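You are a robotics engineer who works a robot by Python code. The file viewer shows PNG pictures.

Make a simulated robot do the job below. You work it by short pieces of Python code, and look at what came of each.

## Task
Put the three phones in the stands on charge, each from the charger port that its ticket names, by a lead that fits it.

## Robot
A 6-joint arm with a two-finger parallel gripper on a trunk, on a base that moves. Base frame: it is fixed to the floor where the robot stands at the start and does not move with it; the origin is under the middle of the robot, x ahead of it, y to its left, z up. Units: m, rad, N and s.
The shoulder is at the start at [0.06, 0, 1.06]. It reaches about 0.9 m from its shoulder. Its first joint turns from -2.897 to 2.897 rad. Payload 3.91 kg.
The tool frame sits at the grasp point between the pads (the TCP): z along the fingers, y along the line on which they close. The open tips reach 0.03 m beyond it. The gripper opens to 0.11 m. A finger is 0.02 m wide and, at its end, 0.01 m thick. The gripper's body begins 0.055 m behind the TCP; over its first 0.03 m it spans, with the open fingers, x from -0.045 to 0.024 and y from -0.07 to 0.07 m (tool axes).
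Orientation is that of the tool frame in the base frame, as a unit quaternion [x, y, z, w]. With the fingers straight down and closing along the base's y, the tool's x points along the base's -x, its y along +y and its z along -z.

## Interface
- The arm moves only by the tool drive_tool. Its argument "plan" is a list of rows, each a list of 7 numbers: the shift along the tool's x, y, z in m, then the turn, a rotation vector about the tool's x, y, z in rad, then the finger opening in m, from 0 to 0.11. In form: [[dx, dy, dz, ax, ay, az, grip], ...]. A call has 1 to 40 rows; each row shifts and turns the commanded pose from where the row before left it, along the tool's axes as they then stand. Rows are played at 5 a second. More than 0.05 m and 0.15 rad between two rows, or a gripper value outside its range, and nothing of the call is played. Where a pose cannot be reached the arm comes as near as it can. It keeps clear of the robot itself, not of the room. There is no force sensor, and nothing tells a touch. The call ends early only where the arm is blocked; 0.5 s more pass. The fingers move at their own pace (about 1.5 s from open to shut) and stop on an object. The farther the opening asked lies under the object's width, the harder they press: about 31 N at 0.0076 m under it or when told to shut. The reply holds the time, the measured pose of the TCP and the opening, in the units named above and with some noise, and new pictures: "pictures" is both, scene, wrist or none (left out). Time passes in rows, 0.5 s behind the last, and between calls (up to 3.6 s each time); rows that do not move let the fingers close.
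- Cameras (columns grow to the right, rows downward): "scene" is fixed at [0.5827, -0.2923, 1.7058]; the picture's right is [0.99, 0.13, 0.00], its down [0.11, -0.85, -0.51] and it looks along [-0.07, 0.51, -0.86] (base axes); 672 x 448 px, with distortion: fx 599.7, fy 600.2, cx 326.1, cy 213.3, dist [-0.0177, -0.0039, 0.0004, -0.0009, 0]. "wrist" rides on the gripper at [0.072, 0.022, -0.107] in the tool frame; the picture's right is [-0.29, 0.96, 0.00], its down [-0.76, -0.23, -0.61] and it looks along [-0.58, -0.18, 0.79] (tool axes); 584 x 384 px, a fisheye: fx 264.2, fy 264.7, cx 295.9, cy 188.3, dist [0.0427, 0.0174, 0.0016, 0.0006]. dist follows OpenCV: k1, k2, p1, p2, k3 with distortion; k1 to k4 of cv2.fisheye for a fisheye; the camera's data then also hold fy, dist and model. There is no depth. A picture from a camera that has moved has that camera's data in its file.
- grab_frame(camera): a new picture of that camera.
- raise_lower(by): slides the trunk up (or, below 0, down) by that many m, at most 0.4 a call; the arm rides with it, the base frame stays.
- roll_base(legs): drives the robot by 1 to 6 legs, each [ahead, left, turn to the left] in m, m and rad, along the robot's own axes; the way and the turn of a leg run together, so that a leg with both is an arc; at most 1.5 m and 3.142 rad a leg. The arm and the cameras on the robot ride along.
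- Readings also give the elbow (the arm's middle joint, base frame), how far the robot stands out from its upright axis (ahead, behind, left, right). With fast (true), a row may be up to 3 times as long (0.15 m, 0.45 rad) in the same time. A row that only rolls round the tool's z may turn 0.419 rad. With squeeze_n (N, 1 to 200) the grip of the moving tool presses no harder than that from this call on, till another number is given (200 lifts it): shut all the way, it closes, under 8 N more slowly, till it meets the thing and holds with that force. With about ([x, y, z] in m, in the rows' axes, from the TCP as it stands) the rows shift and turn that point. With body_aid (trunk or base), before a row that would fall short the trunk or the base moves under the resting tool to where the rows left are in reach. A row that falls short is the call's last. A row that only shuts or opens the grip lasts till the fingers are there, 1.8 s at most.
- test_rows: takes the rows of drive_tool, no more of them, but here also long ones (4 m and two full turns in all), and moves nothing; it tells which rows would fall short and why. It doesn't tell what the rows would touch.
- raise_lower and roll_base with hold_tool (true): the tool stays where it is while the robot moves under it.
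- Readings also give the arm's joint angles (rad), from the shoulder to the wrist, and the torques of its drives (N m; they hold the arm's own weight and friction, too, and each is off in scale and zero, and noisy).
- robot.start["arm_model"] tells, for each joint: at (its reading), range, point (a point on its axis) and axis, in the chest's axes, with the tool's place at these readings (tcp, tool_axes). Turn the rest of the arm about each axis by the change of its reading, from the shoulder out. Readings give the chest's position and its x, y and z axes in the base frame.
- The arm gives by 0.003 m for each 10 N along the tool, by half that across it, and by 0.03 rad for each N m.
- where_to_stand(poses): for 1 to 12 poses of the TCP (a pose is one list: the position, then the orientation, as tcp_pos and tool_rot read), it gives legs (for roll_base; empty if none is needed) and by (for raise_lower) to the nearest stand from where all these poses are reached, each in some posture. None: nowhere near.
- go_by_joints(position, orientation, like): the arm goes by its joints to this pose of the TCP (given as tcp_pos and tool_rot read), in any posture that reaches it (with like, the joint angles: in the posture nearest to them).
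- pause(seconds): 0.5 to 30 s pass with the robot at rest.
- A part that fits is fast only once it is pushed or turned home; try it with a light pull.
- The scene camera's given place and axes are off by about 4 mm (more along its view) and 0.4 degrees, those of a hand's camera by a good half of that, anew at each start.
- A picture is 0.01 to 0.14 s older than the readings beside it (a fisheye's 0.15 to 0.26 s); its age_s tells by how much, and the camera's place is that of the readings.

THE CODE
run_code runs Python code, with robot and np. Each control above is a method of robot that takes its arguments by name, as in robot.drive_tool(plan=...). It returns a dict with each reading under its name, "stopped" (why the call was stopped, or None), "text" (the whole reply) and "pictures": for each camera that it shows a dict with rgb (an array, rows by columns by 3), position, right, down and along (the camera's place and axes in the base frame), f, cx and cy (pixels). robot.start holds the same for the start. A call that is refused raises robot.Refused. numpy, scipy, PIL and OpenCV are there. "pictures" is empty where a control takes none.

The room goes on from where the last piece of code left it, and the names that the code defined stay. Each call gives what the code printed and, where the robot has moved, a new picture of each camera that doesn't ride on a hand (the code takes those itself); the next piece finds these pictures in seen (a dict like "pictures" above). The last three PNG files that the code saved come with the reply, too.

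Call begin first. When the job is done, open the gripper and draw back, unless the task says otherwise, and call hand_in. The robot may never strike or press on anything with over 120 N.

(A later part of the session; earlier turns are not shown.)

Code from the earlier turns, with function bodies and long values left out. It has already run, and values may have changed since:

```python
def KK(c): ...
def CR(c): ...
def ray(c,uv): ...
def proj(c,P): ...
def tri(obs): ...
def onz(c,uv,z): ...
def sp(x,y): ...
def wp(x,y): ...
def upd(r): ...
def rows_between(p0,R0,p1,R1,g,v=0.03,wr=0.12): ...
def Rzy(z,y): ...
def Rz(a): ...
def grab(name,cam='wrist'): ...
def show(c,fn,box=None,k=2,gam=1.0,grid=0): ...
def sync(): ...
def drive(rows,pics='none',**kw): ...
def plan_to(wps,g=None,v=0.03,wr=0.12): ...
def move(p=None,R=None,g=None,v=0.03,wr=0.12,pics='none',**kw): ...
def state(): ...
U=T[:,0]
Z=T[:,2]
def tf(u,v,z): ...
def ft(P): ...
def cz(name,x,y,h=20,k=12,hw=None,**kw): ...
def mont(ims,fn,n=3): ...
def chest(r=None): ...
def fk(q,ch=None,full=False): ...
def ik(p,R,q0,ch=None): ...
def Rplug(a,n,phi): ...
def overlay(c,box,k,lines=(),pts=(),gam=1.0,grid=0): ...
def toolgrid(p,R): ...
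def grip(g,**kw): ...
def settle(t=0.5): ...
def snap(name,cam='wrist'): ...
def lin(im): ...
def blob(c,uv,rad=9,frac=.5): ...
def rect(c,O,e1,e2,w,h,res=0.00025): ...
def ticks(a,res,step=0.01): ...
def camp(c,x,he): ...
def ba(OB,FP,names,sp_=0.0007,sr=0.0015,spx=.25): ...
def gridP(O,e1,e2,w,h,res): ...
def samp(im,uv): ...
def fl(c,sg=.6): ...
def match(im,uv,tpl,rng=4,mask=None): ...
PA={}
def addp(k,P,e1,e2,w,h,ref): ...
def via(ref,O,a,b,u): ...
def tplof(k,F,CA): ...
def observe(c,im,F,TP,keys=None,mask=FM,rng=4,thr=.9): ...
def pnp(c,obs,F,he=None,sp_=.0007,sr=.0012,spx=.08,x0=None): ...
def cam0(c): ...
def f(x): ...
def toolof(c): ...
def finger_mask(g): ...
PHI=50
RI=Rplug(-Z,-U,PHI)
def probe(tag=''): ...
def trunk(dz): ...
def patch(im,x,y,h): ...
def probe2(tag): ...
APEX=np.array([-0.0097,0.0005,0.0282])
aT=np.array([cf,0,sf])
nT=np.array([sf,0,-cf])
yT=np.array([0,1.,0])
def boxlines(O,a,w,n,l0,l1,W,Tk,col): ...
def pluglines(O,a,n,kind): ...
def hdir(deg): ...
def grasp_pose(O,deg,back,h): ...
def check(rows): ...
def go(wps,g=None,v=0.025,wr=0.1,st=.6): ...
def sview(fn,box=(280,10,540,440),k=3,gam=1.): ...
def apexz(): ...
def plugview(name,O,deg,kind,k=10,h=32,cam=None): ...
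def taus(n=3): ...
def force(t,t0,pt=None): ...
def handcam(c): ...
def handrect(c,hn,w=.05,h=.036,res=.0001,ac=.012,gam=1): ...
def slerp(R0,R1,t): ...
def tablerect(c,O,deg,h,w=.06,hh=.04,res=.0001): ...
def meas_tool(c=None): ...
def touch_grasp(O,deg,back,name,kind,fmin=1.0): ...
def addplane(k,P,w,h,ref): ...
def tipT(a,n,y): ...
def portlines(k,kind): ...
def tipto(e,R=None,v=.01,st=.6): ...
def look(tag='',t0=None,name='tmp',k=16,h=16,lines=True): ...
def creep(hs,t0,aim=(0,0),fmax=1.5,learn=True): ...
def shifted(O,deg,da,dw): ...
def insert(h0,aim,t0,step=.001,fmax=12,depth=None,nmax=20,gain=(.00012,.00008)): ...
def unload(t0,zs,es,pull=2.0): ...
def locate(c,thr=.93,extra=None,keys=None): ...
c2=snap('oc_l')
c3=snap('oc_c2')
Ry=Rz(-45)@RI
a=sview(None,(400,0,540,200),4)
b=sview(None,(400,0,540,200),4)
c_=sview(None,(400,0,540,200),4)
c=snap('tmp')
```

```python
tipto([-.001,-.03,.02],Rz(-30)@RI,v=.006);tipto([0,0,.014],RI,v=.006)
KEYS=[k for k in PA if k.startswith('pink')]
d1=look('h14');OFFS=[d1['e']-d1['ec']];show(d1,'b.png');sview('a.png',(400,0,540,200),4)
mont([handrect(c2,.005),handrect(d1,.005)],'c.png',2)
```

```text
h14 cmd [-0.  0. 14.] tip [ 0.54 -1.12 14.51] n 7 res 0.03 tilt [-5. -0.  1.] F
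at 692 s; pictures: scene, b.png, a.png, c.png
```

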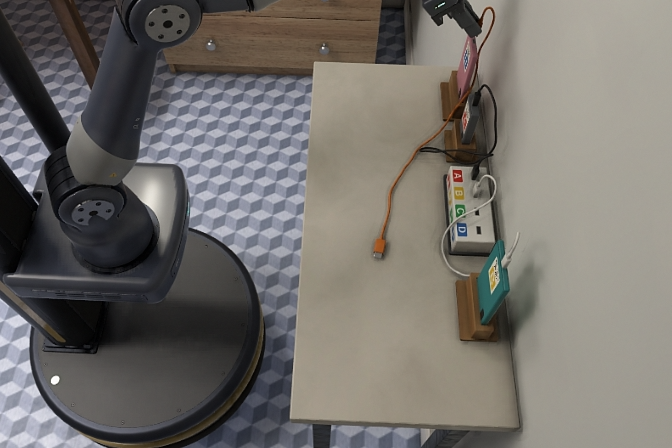

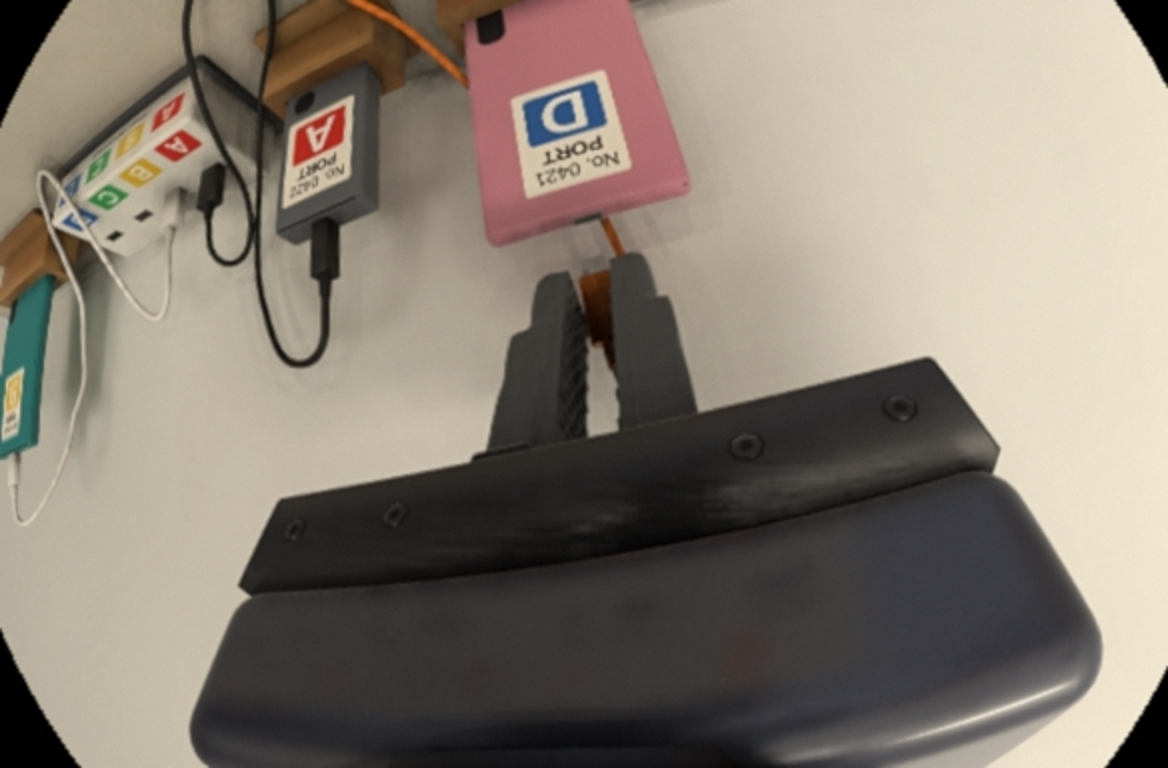

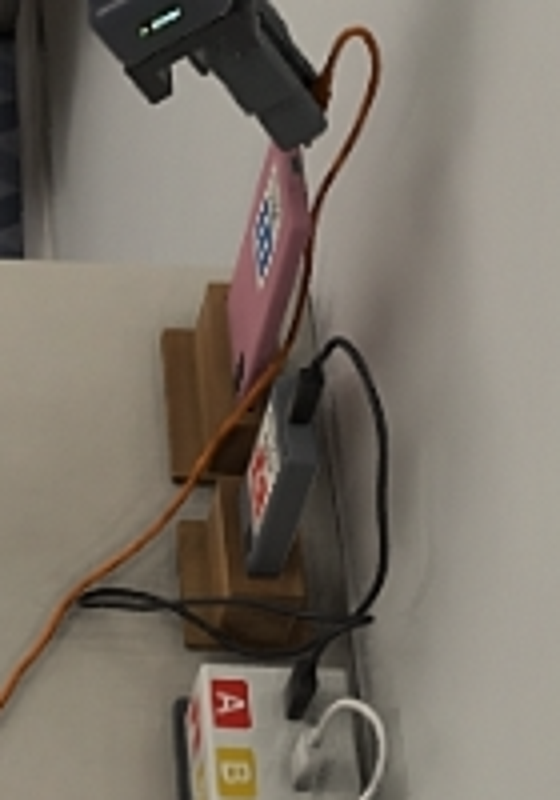

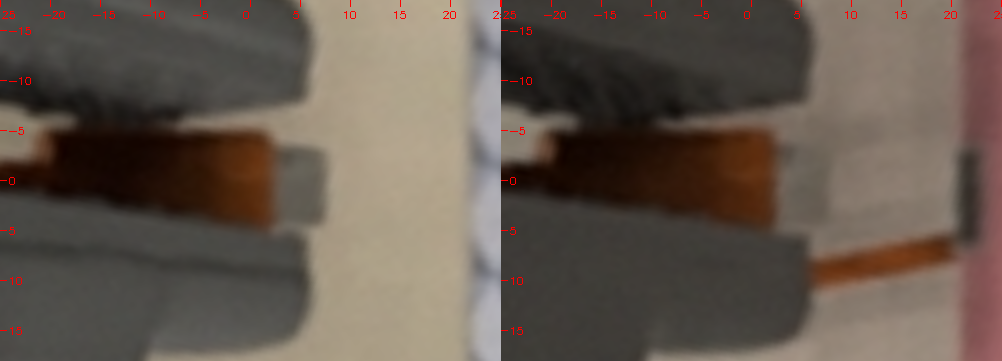

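```python
t0=taus(4)
ds=creep([.008,.0055,.0035,.002,.001,0,-.001,-.002],t0)
sel=[ds[2],ds[-2],ds[-1]]
mont([d['im'] for d in sel]+[d['raw'] for d in sel],'a.png',3)
```

```text
h8.0 cmd [-0.54  1.12  7.49] tip [-0.08  0.27  9.  ] n 7 res 0.04 tilt [-5.  0. -1.] F [ 0.1  0.  -0.1]
h5.5 cmd [-0.5   0.99  4.49] tip [-0.63 -0.29  5.35] n 7 res 0.04 tilt [-5. -0. -1.] F [-0.  -0.4  0.1]
h3.5 cmd [-0.29  1.08  2.54] tip [ 0.8  -0.22  3.8 ] n 7 res 0.05 tilt [-5.  0. -0.] F [ 0.1 -0.1 -0.1]
h2.0 cmd [-0.49  1.14  0.96] tip [ 0.5  -1.    1.22] n 7 res 0.04 tilt [-4. -1. -1.] F [0.1 0.6 0.7]
h1.0 cmd [-0.49  1.14 -0.04] tip [ 0.26 -1.14  0.93] n 7 res 0.05 tilt [-5. -2. -1.] F [0.1 0.  1.5]
h0.0 cmd [-0.49  1.14 -1.04] tip [-0.16 -1.16  0.52] n 7 res 0.06 tilt [-4. -3. -1.] F [0.1 0.1 3.2]
at 708 s; pictures: scene, a.png
```

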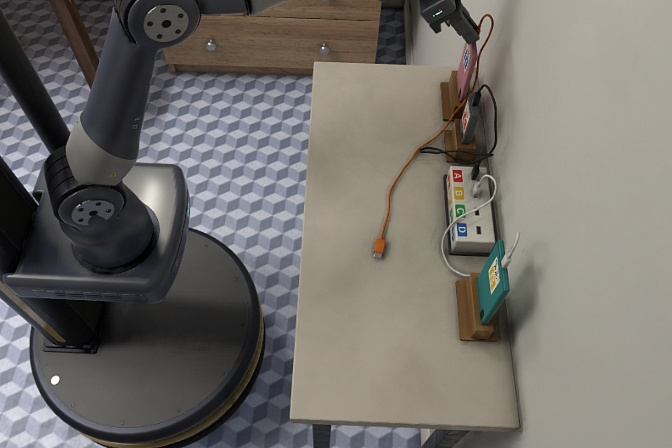

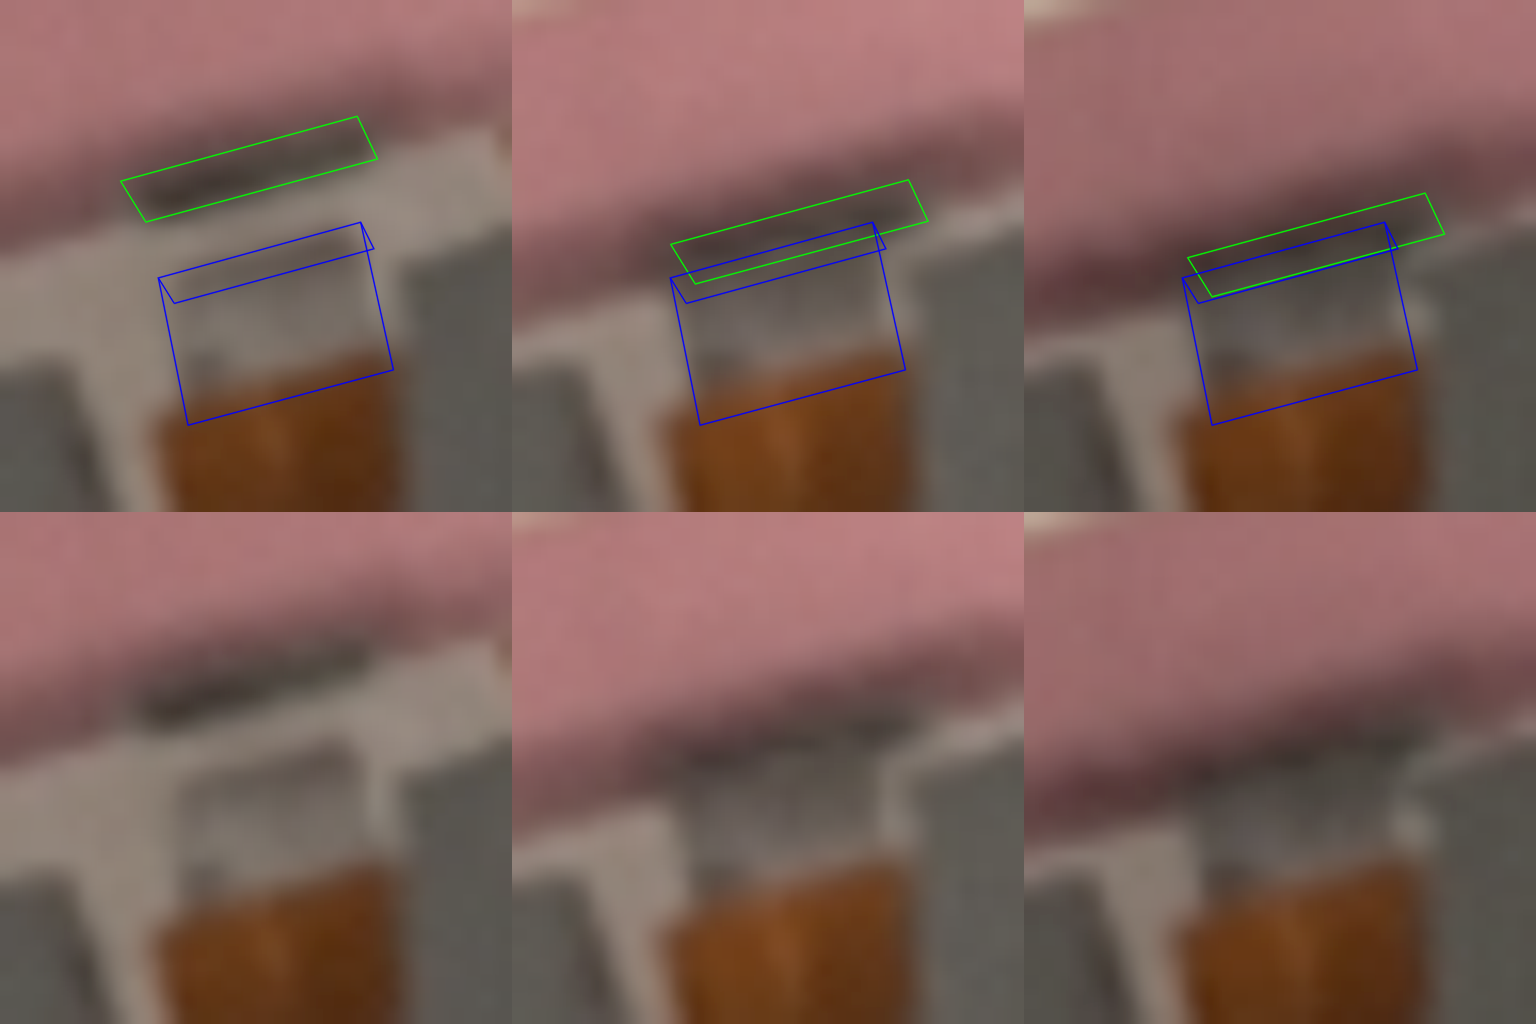

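```python
ds=creep([.0035,.003],t0,fmax=9)
for i in range(6):
    d=ds[-1]
    if abs(d['e'][1])<.0004 and abs(d['e'][0]-.0002)<.0005: break
    ds+=creep([.0028+.0008*(i%2)],t0,aim=(.0002,.0002))
ds=creep([.0005,-.0005,-.0015],t0,aim=(.0002,.0002),fmax=3,learn=False)
sel=[ds[0],ds[-1]]
mont([d['im'] for d in sel]+[d['raw'] for d in sel],'a.png',2)
```

```text
h3.5 cmd [-0.49  1.14  2.46] tip [-0.6  -0.84  2.57] n 7 res 0.05 tilt [-5. -0. -0.] F [-0.2  0.   0.1]
h3.0 cmd [-0.37  1.3   2.15] tip [-0.6   0.13  2.45] n 7 res 0.04 tilt [-5.  1.  0.] F [ 0.3  0.  -0.1]
h2.8 cmd [-0.01  1.52  1.99] tip [0.23 0.13 2.46] n 7 res 0.05 tilt [-5. -0. -1.] F [ 0.   0.1 -0.1]
h0.5 cmd [ 0.03  1.62 -0.1 ] tip [-0.16  0.05  0.43] n 7 res 0.06 tilt [-4. -2. -1.] F [0.1 0.1 2.5]
h-0.5 cmd [ 0.03  1.62 -1.1 ] tip [0.4  0.05 0.1 ] n 7 res 0.04 tilt [-4. -2. -1.] F [-0.  -1.1  2.6]
h-1.5 cmd [ 0.03  1.62 -2.1 ] tip [-0.07  0.23 -0.15] n 7 res 0.05 tilt [-5. -6. -3.] F [ 0.7 -0.1  4.6]
at 721 s; pictures: scene, a.png
```

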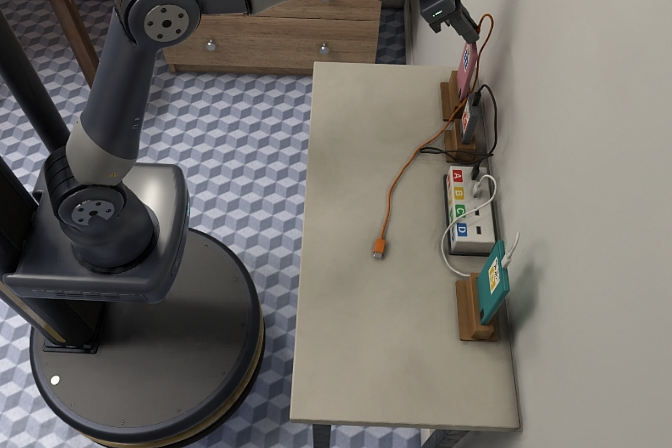

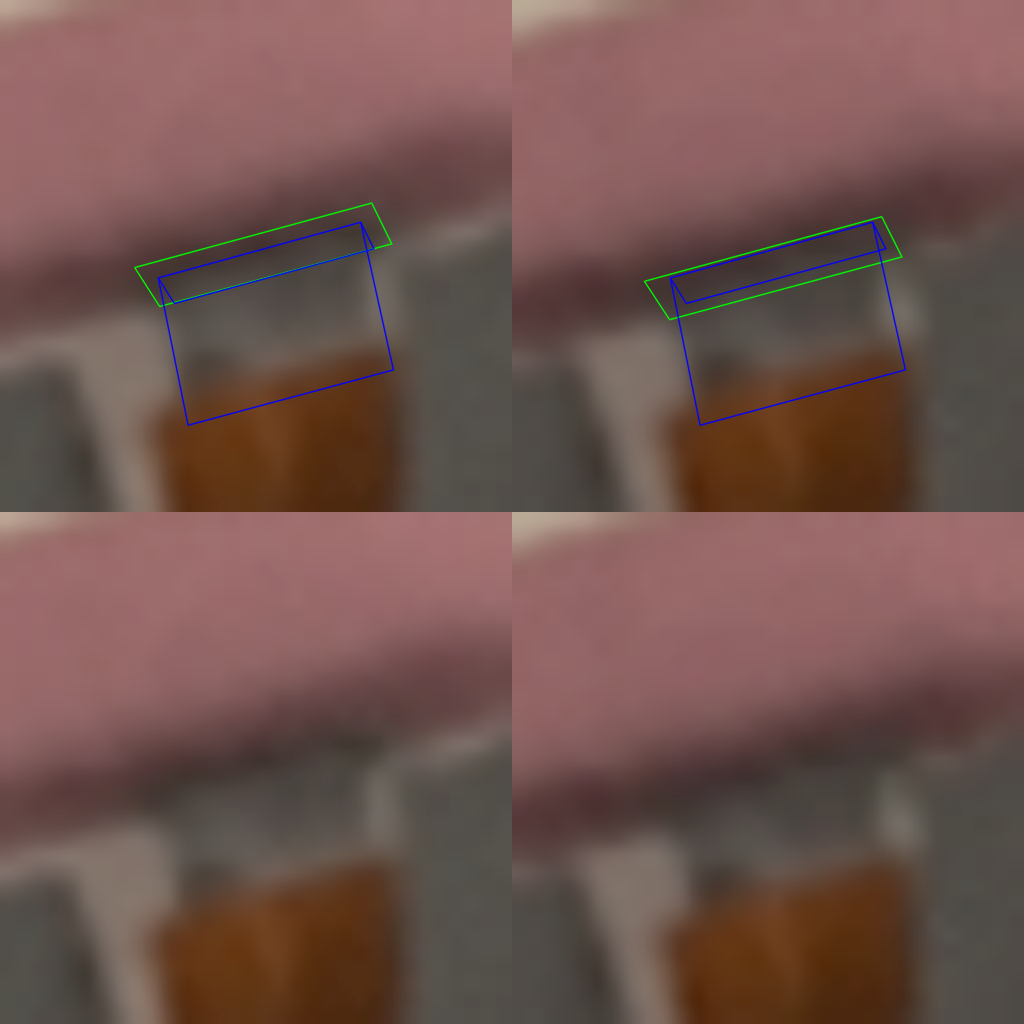

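```python
res=[]
for au in [.0010,-.0007]:
    ds=creep([.0035],t0,aim=(.0002,.0002),fmax=9,learn=False)
    ds=creep([.003,.0022],t0,aim=(au,.0002),fmax=9,learn=False)
    ds=creep([.0005,-.0005,-.0015],t0,aim=(au,.0002),fmax=3.3,learn=False);res.append(ds[-1])
    if ds[-1]['e'][2]<-.0008: break
mont([d['im'] for d in res]+[d['raw'] for d in res],'a.png',len(res))
```

```text
h3.5 cmd [0.03 1.62 2.9 ] tip [0.36 0.71 2.17] n 7 res 0.04 tilt [-5. -1. -1.] F [0.  0.1 0.1]
h3.0 cmd [0.83 1.62 2.4 ] tip [1.15 0.64 1.58] n 7 res 0.04 tilt [-5. -1.  1.] F [ 0.3  0.  -0.4]
h2.2 cmd [0.83 1.62 1.6 ] tip [0.98 1.32 1.02] n 7 res 0.04 tilt [-5. -2. -2.] F [ 0.4 -0.5  0.8]
h0.5 cmd [ 0.83  1.62 -0.1 ] tip [0.88 1.41 0.44] n 7 res 0.04 tilt [-4. -2. -1.] F [0.1 0.1 1.8]
h-0.5 cmd [ 0.83  1.62 -1.1 ] tip [ 1.03  1.35 -0.15] n 7 res 0.04 tilt [-4. -5. -2.] F [0.2 0.2 3.1]
h-1.5 cmd [ 0.83  1.62 -2.1 ] tip [ 1.4   1.04 -0.66] n 7 res 0.05 tilt [-3. -5.  0.] F [-0.3  1.1  3.5]
h3.5 cmd [0.03 1.62 2.9 ] tip [1.29 1.12 2.82] n 7 res 0.05 tilt [-5. -1.  0.] F [ 0.3  0.  -0.2]
h3.0 cmd [-0.87  1.62  2.4 ] tip [0.16 0.14 2.07] n 7 res 0.06 tilt [-4. -1. -1.] F [0.2 0.1 0.6]
h2.2 cmd [-0.87  1.62  1.6 ] tip [0.12 0.11 2.05] n 7 res 0.06 tilt [-4. -1. -1.] F [0.1 0.1 0.6]
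h0.5 cmd [-0.87  1.62 -0.1 ] tip [-1.04  0.06  1.56] n 7 res 0.10 tilt [-5. -1. -0.] F [ 0.1 -0.1  2.4]
h-0.5 cmd [-0.87  1.62 -1.1 ] tip [-1.2   0.03  0.96] n 7 res 0.11 tilt [-4. -1. -2.] F [0.5 0.2 3.5]
at 745 s; pictures: scene, a.png
```

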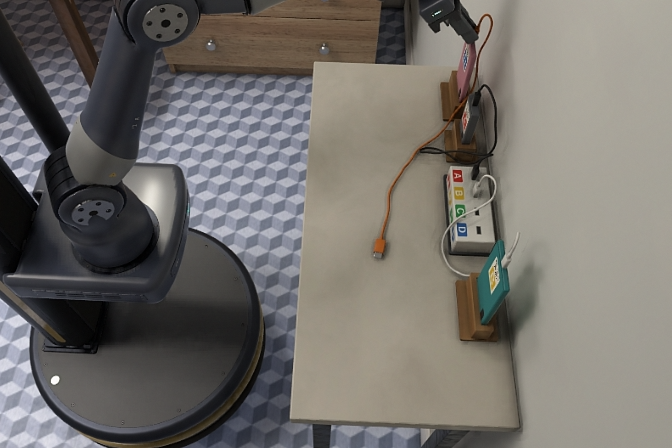

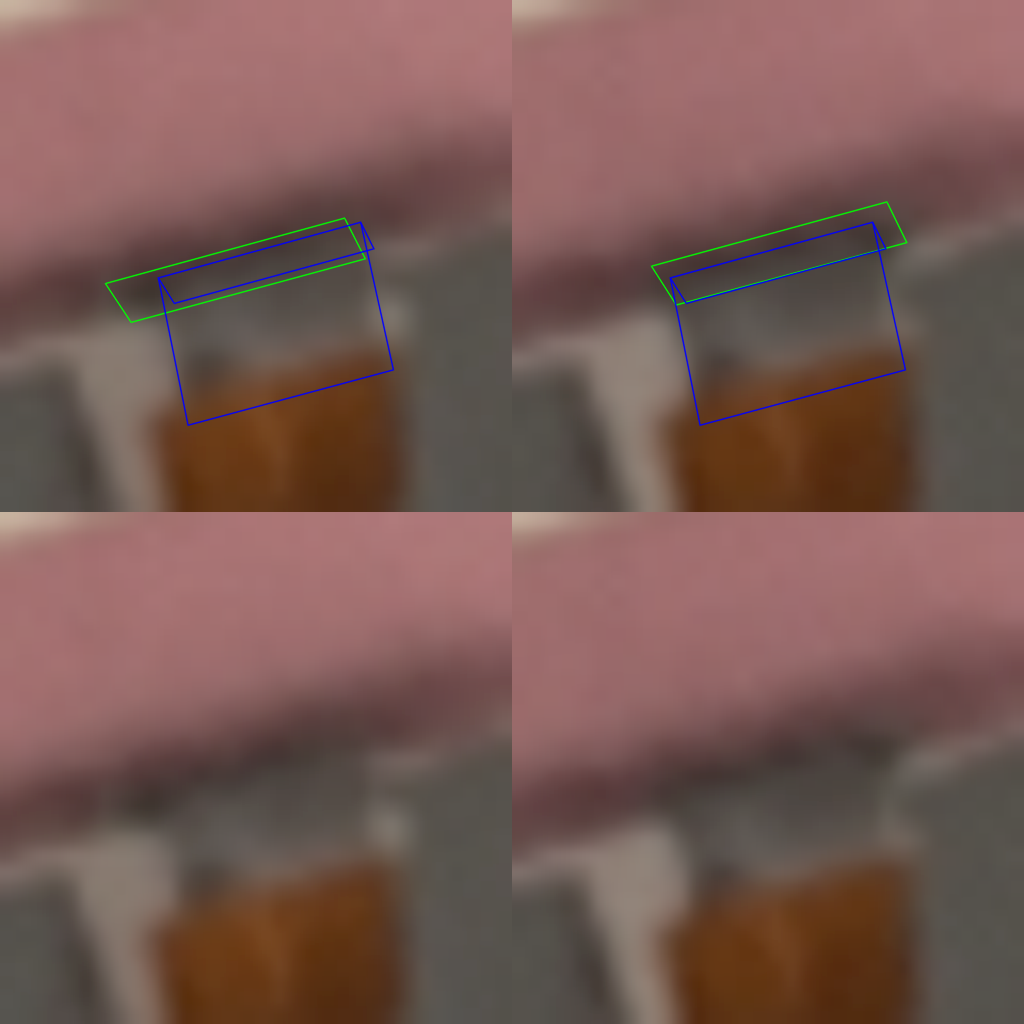

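```python
def lineup(aim,t0,h=.0035,tol=(.0005,.0004),n=10):
    for i in range(n):
        d=creep([h+.0009*(i%2)],t0,aim=aim,fmax=9)[-1]
        if i and abs(d['e'][0]-aim[0])<tol[0] and abs(d['e'][1]-aim[1])<tol[1]: break
    return d
d=lineup((.0012,-.0001),t0)
ds=creep([.0005,-.0005,-.0015,-.0025],t0,aim=(.0012,-.0001),fmax=4,learn=False)
sel=[ds[0],ds[-1]]
mont([d['im'] for d in sel]+[d['raw'] for d in sel],'a.png',2)
```

```text
h3.5 cmd [1.03 1.32 2.9 ] tip [0.94 0.24 4.04] n 7 res 0.05 tilt [-4.  1. -1.] F [ 0.2 -0.1 -0.2]
h4.4 cmd [1.02 1.28 3.75] tip [0.79 0.25 5.02] n 7 res 0.04 tilt [-5.  0. -0.] F [ 0.  -0.1 -0. ]
h0.5 cmd [ 1.29  1.23 -0.16] tip [ 2.12 -0.64  2.43] n 7 res 0.05 tilt [-5.  0. -0.] F [-0.   0.2 -0. ]
h-0.5 cmd [ 1.29  1.23 -1.16] tip [1.66 0.02 1.41] n 7 res 0.05 tilt [-4. -2. -0.] F [0.  0.6 0.9]
h-1.5 cmd [ 1.29  1.23 -2.16] tip [ 2.33 -0.19 -0.09] n 7 res 0.04 tilt [-5. -2. -1.] F [0.2 0.2 2.4]
h-2.5 cmd [ 1.29  1.23 -3.16] tip [ 1.85 -0.21 -0.17] n 7 res 0.05 tilt [-4. -4. -1.] F [0.  0.2 3.4]
at 758 s; pictures: scene, a.png
```

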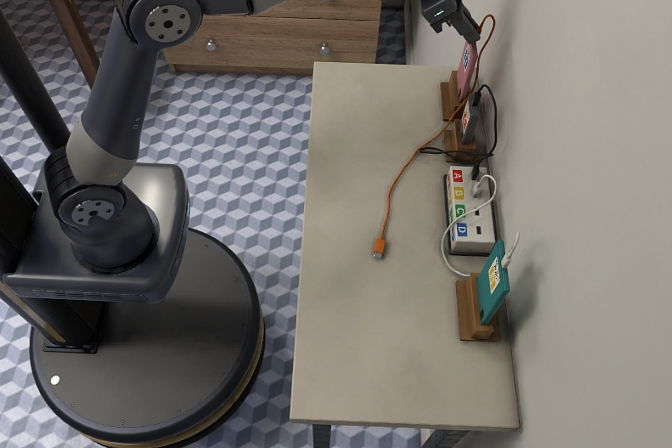

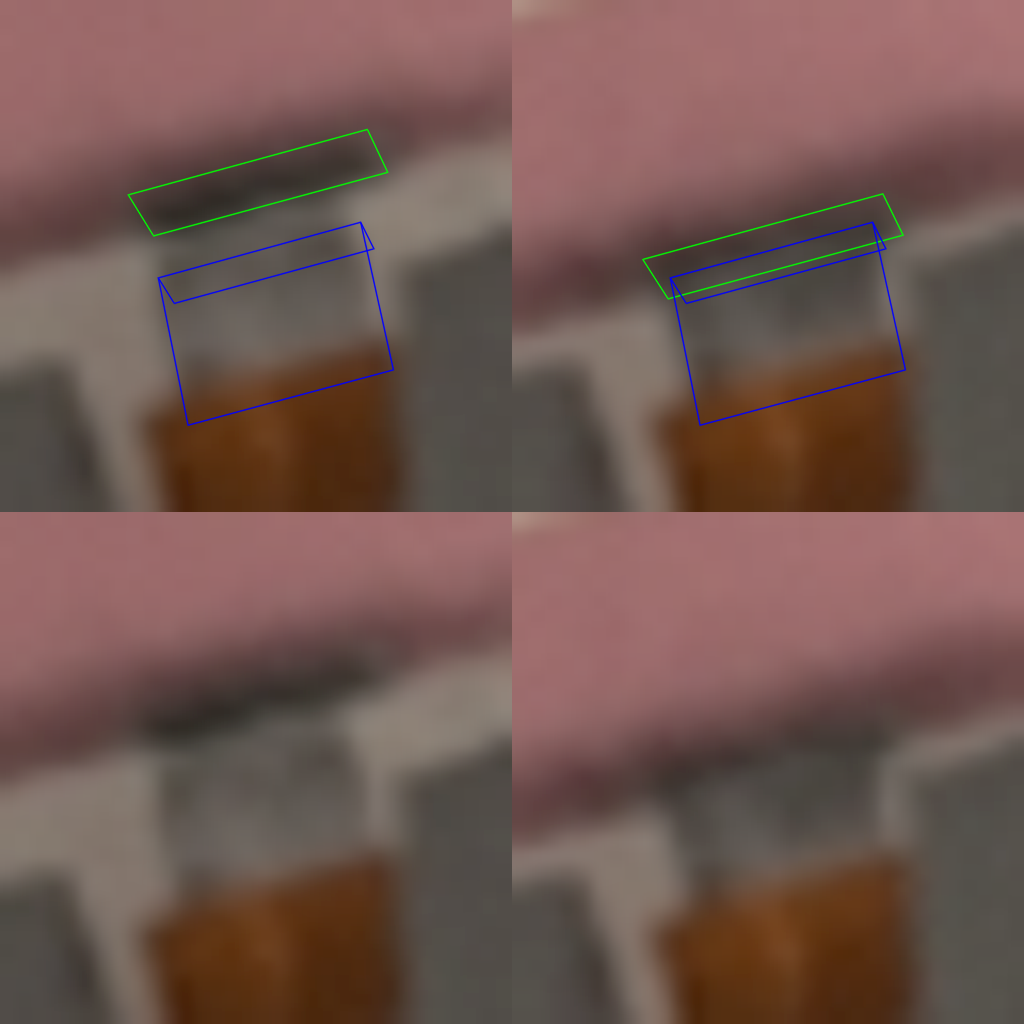

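```python
d=creep([.014],t0,aim=(.0,0),fmax=9,learn=False)[-1]
hr=lambda c:handrect(c,.005,w=.045,h=.022,res=.00005,ac=.004,gam=.8)
mont([hr(c3),hr(d1),hr(res[0]),hr(res[1]),hr(ds[0]),hr(d)],'a.png',2)
sview('b.png',(440,0,520,80),10,.8);show(d,'c.png')
```

```text
h14.0 cmd [ 0.09  1.33 13.34] tip [ 0.96  0.32 13.02] n 7 res 0.04 tilt [-5. -1. -1.] F [ 0.1 -0.1 -0.2]
at 761 s; pictures: scene, a.png, b.png, c.png
```

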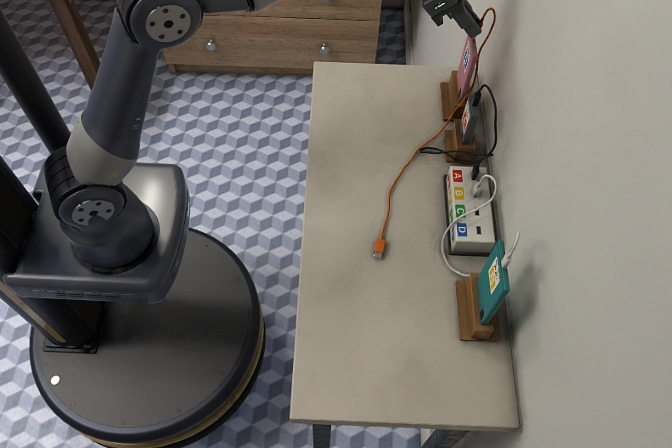

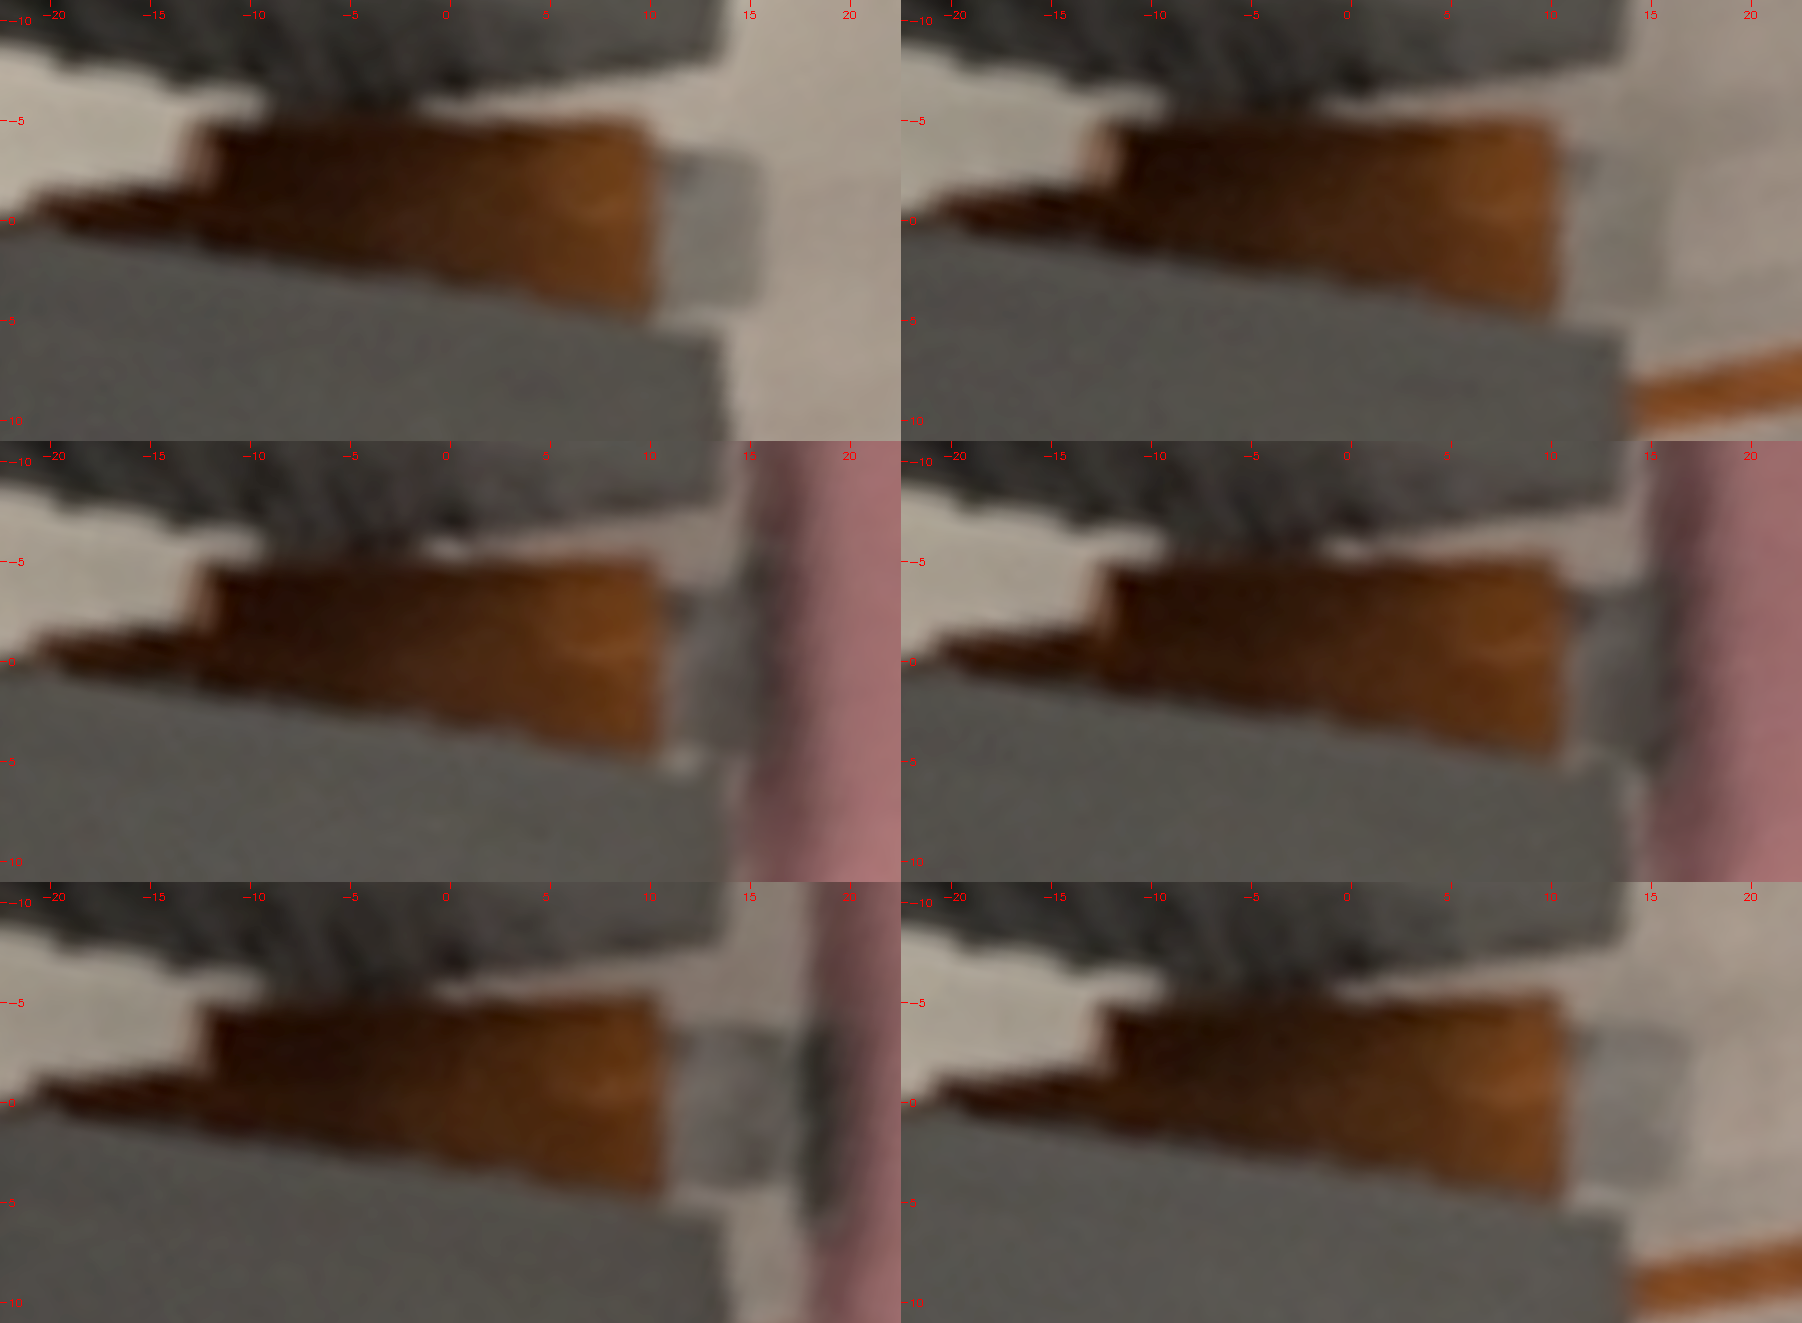

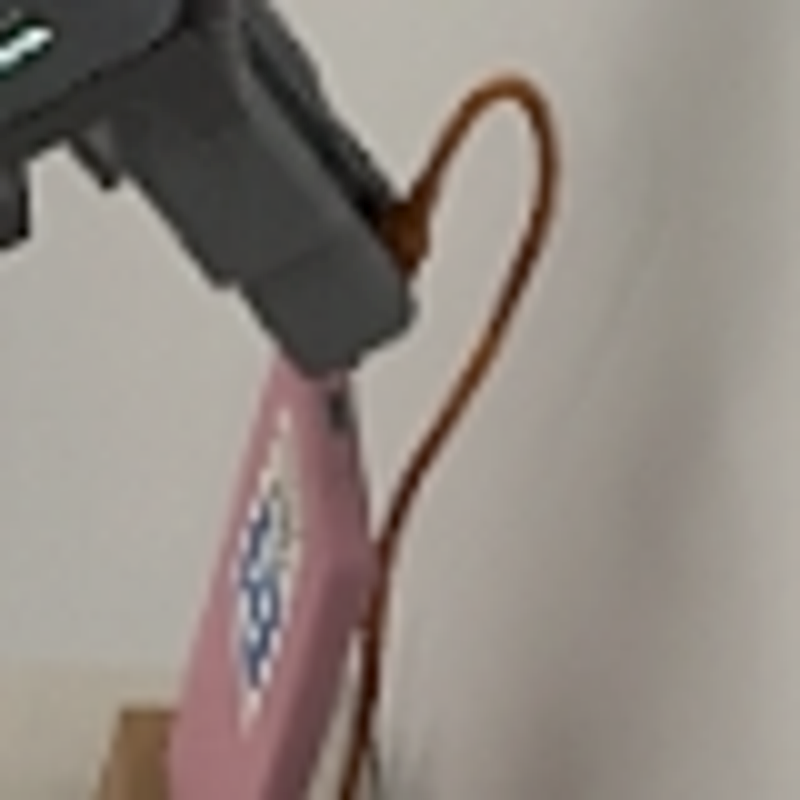

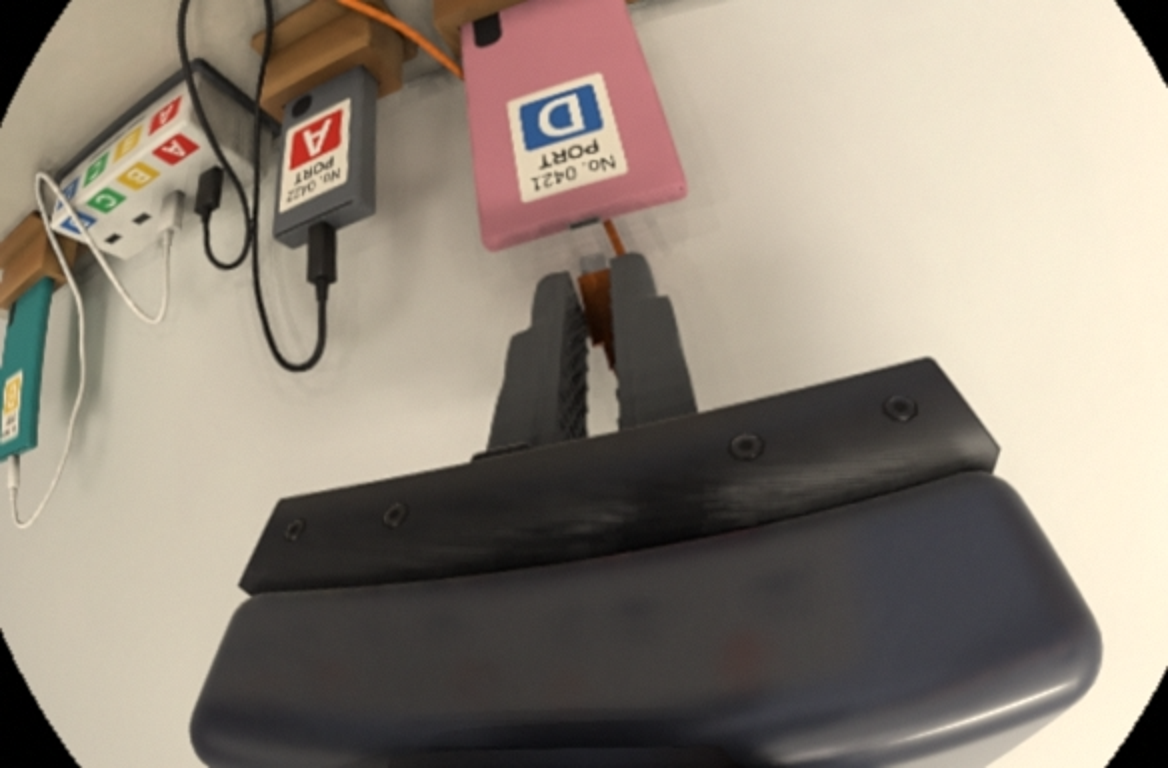

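```python
aT0,nT0,RI0=aT.copy(),nT.copy(),RI.copy()
TIP=tipT(.0196,.0054,.0005)
ph=np.radians(PHI-6.5);aT=np.array([np.cos(ph),0,np.sin(ph)]);nT=np.array([np.sin(ph),0,-np.cos(ph)]);RI=Rplug(-Z,-U,PHI-6.5)
off=np.mean(OFFS[-5:],0)
tipto(np.array([0,0,.012])-off,RI,v=.004);d=look('h12');OFFS=[d['e']-d['ec']]
t0=taus(4)
ds=creep([.007,.005],t0)
d=lineup((0,-.0001),t0)
ds=creep([.0015,.0005,-.0005,-.0015,-.0025],t0,aim=(0,-.0001),fmax=2.8,learn=False)
sel=[d,ds[-2],ds[-1]]
mont([d['im'] for d in sel]+[d['raw'] for d in sel],'a.png',3)
```

```text
h12 cmd [ 0.09  1.33 11.34] tip [ 1.46  0.18 11.32] n 6 res 0.04 tilt [-2.  3. -1.] F 
h7.0 cmd [-1.38  1.16  7.02] tip [ 0.24 -1.08  7.66] n 6 res 0.05 tilt [-1.  3. -3.] F [ 0.1 -0.1  0.2]
h5.0 cmd [-1.5   1.7   4.69] tip [ 0.11 -0.11  5.56] n 6 res 0.05 tilt [-1.  4. -2.] F [ 0. -0. -0.]
h3.5 cmd [-1.53  1.63  3.01] tip [0.02 0.04 3.3 ] n 7 res 0.05 tilt [-2.  3. -1.] F [ 0.5  0.2 -0.4]
h4.4 cmd [-1.54  1.6   3.96] tip [ 1.09 -0.01  4.15] n 6 res 0.05 tilt [-3.  3. -1.] F [ 0.2  0.1 -0. ]
h3.5 cmd [-1.76  1.58  3.1 ] tip [ 0.78 -0.01  3.31] n 7 res 0.05 tilt [-3.  3. -3.] F [-0.   0.1  0.1]
h4.4 cmd [-1.99  1.67  3.96] tip [0.06 0.49 3.75] n 7 res 0.05 tilt [-3.  2. -4.] F [ 0.2  0.1 -0.2]
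h3.5 cmd [-2.07  1.45  3.23] tip [0.05 0.5  3.79] n 7 res 0.05 tilt [-3.  2. -4.] F [ 0.2 -0.1 -0.1]
h4.4 cmd [-2.18  1.28  4.19] tip [-0.22  0.46  5.28] n 7 res 0.05 tilt [-3.  1. -4.] F [ 0.3 -0.2 -0. ]
h3.5 cmd [-2.26  1.13  3.13] tip [-0.33  0.47  4.24] n 7 res 0.05 tilt [-3.  2. -2.] F [ 0.3  0.2 -0.1]
h4.4 cmd [-2.12  0.94  3.85] tip [-0.05 -0.65  5.03] n 6 res 0.04 tilt [-2.  2. -2.] F [-0.3  0.1  0.2]
h3.5 cmd [-2.02  0.94  2.75] tip [-0.69 -0.63  3.32] n 7 res 0.06 tilt [-2.  2. -2.] F [ 0.3 -0.  -0.1]
h4.4 cmd [-1.88  1.02  3.5 ] tip [0.23 0.33 3.96] n 7 res 0.05 tilt [-2.  2. -3.] F [ 0.3  0.1 -0.2]
h1.5 cmd [-1.88  0.97  0.62] tip [-1.18 -0.17  1.65] n 7 res 0.08 tilt [-3.  2. -2.] F [0.1 0.7 1.3]
h0.5 cmd [-1.88  0.97 -0.38] tip [-1.2  -0.27  1.57] n 7 res 0.08 tilt [-3.  2. -2.] F [0.1 0.8 1.1]
h-0.5 cmd [-1.88  0.97 -1.38] tip [-0.9  -0.45  0.71] n 7 res 0.06 tilt [-2.  2. -1.] F [0.3 0.2 2.3]
h-1.5 cmd [-1.88  0.97 -2.38] tip [-1.4  -0.45  0.33] n 7 res 0.08 tilt [-2. -0. -2.] F [0.2 0.2 3.6]
at 799 s; pictures: scene, a.png
```

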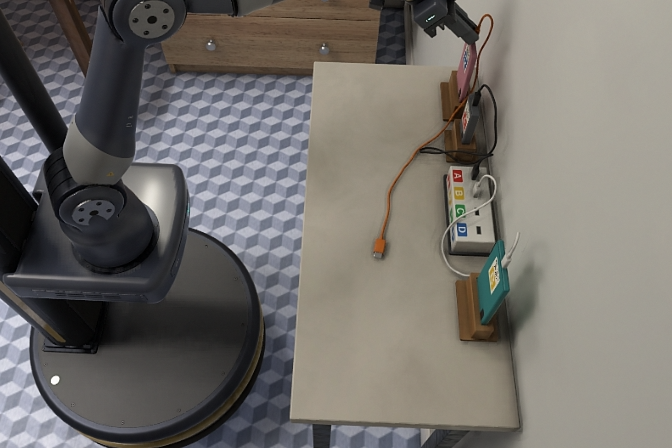

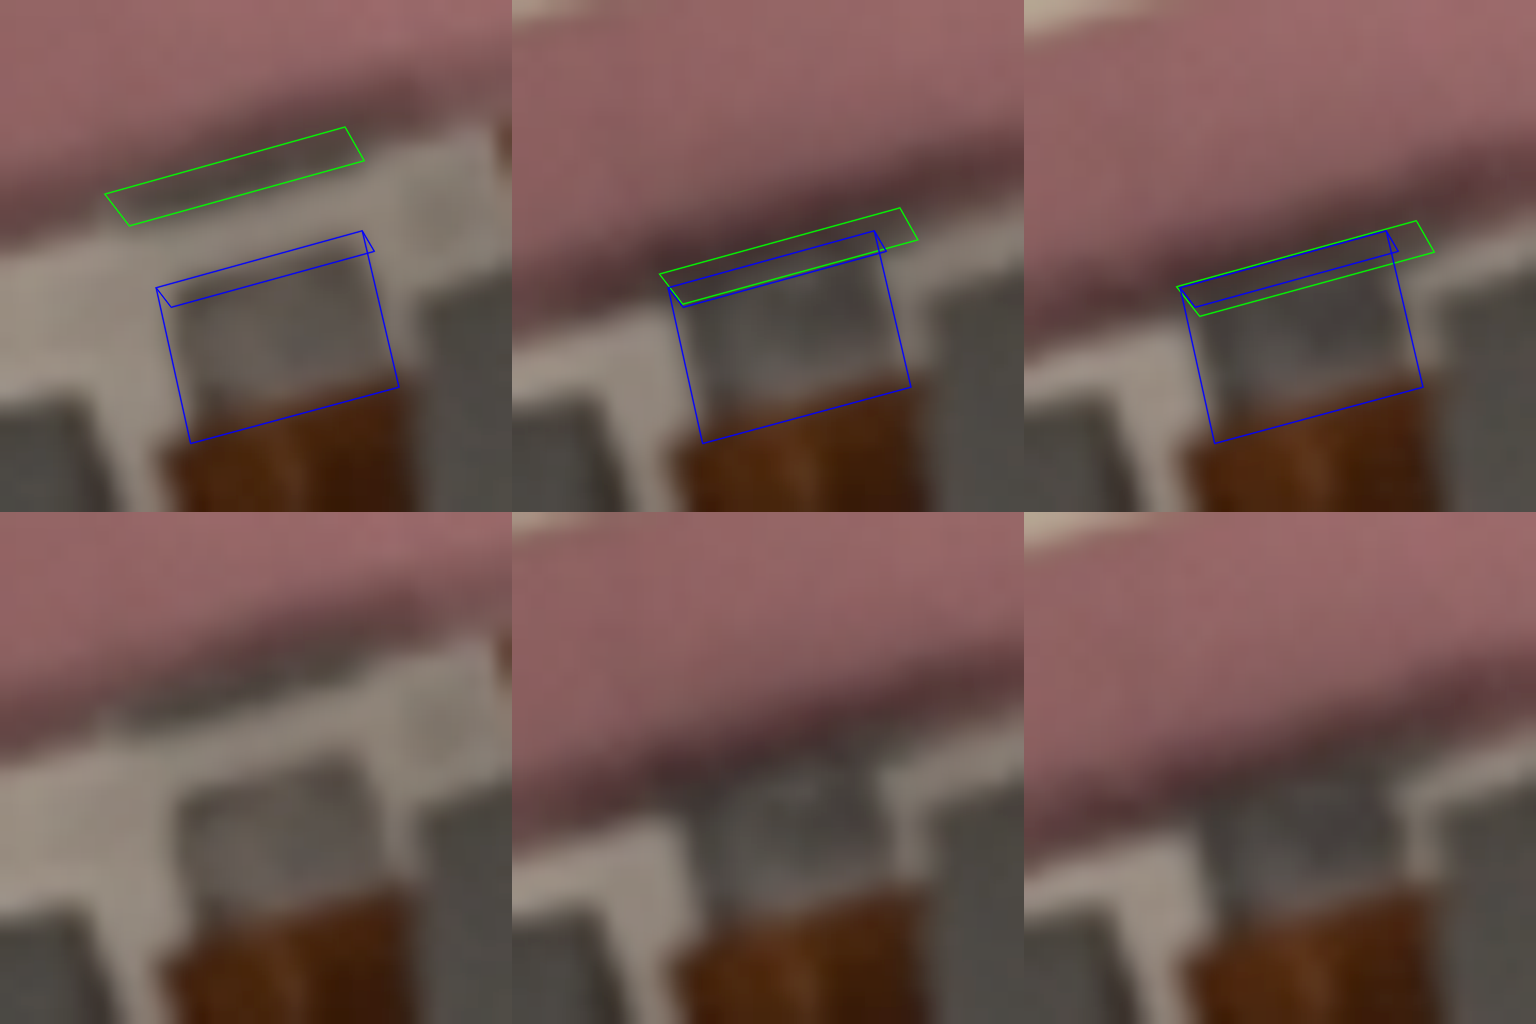

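```python
KEYS=[k for k in PA if k.startswith('pink') and k!='pinkC']
ds=insert(-.0025,(.0002,0),t0,fmax=6.5,nmax=5)
sel=[ds[0],ds[-1]]
mont([d['im'] for d in sel]+[d['raw'] for d in sel],'a.png',2)
hr2=lambda c:ticks((255*(rect(handcam(c),APEX*[1,0,1]+.004*aT0+.0035*nT0,aT0,yT,.045,.022,.00005)/255.)**.8).astype(np.uint8),.00005,.005)
mont([hr2(d),hr2(ds[-1])],'b.png',2)
```

```text
h-2.5 aim 0.2 0.0 cmd [-1.68  1.07 -3.38] tip [-1.17 -0.52 -0.24] n 6 res 0.08 tilt [-1. -5. -2.] F [0.2 0.1 5.3]
h-4.0 aim 0.2 0.0 cmd [-1.65  1.08 -4.88] tip [-0.6  -0.55 -0.79] n 6 res 0.06 tilt [ 0. -5. -0.] F [ 0.9 -0.1  6.4]
h-5.5 aim 0.3 0.0 cmd [-1.55  1.07 -6.38] tip [-0.82 -0.38 -1.39] n 6 res 0.07 tilt [-8. -8. -1.] F [ 0.5 -0.   7.2]
at 805 s; pictures: scene, a.png, b.png
```

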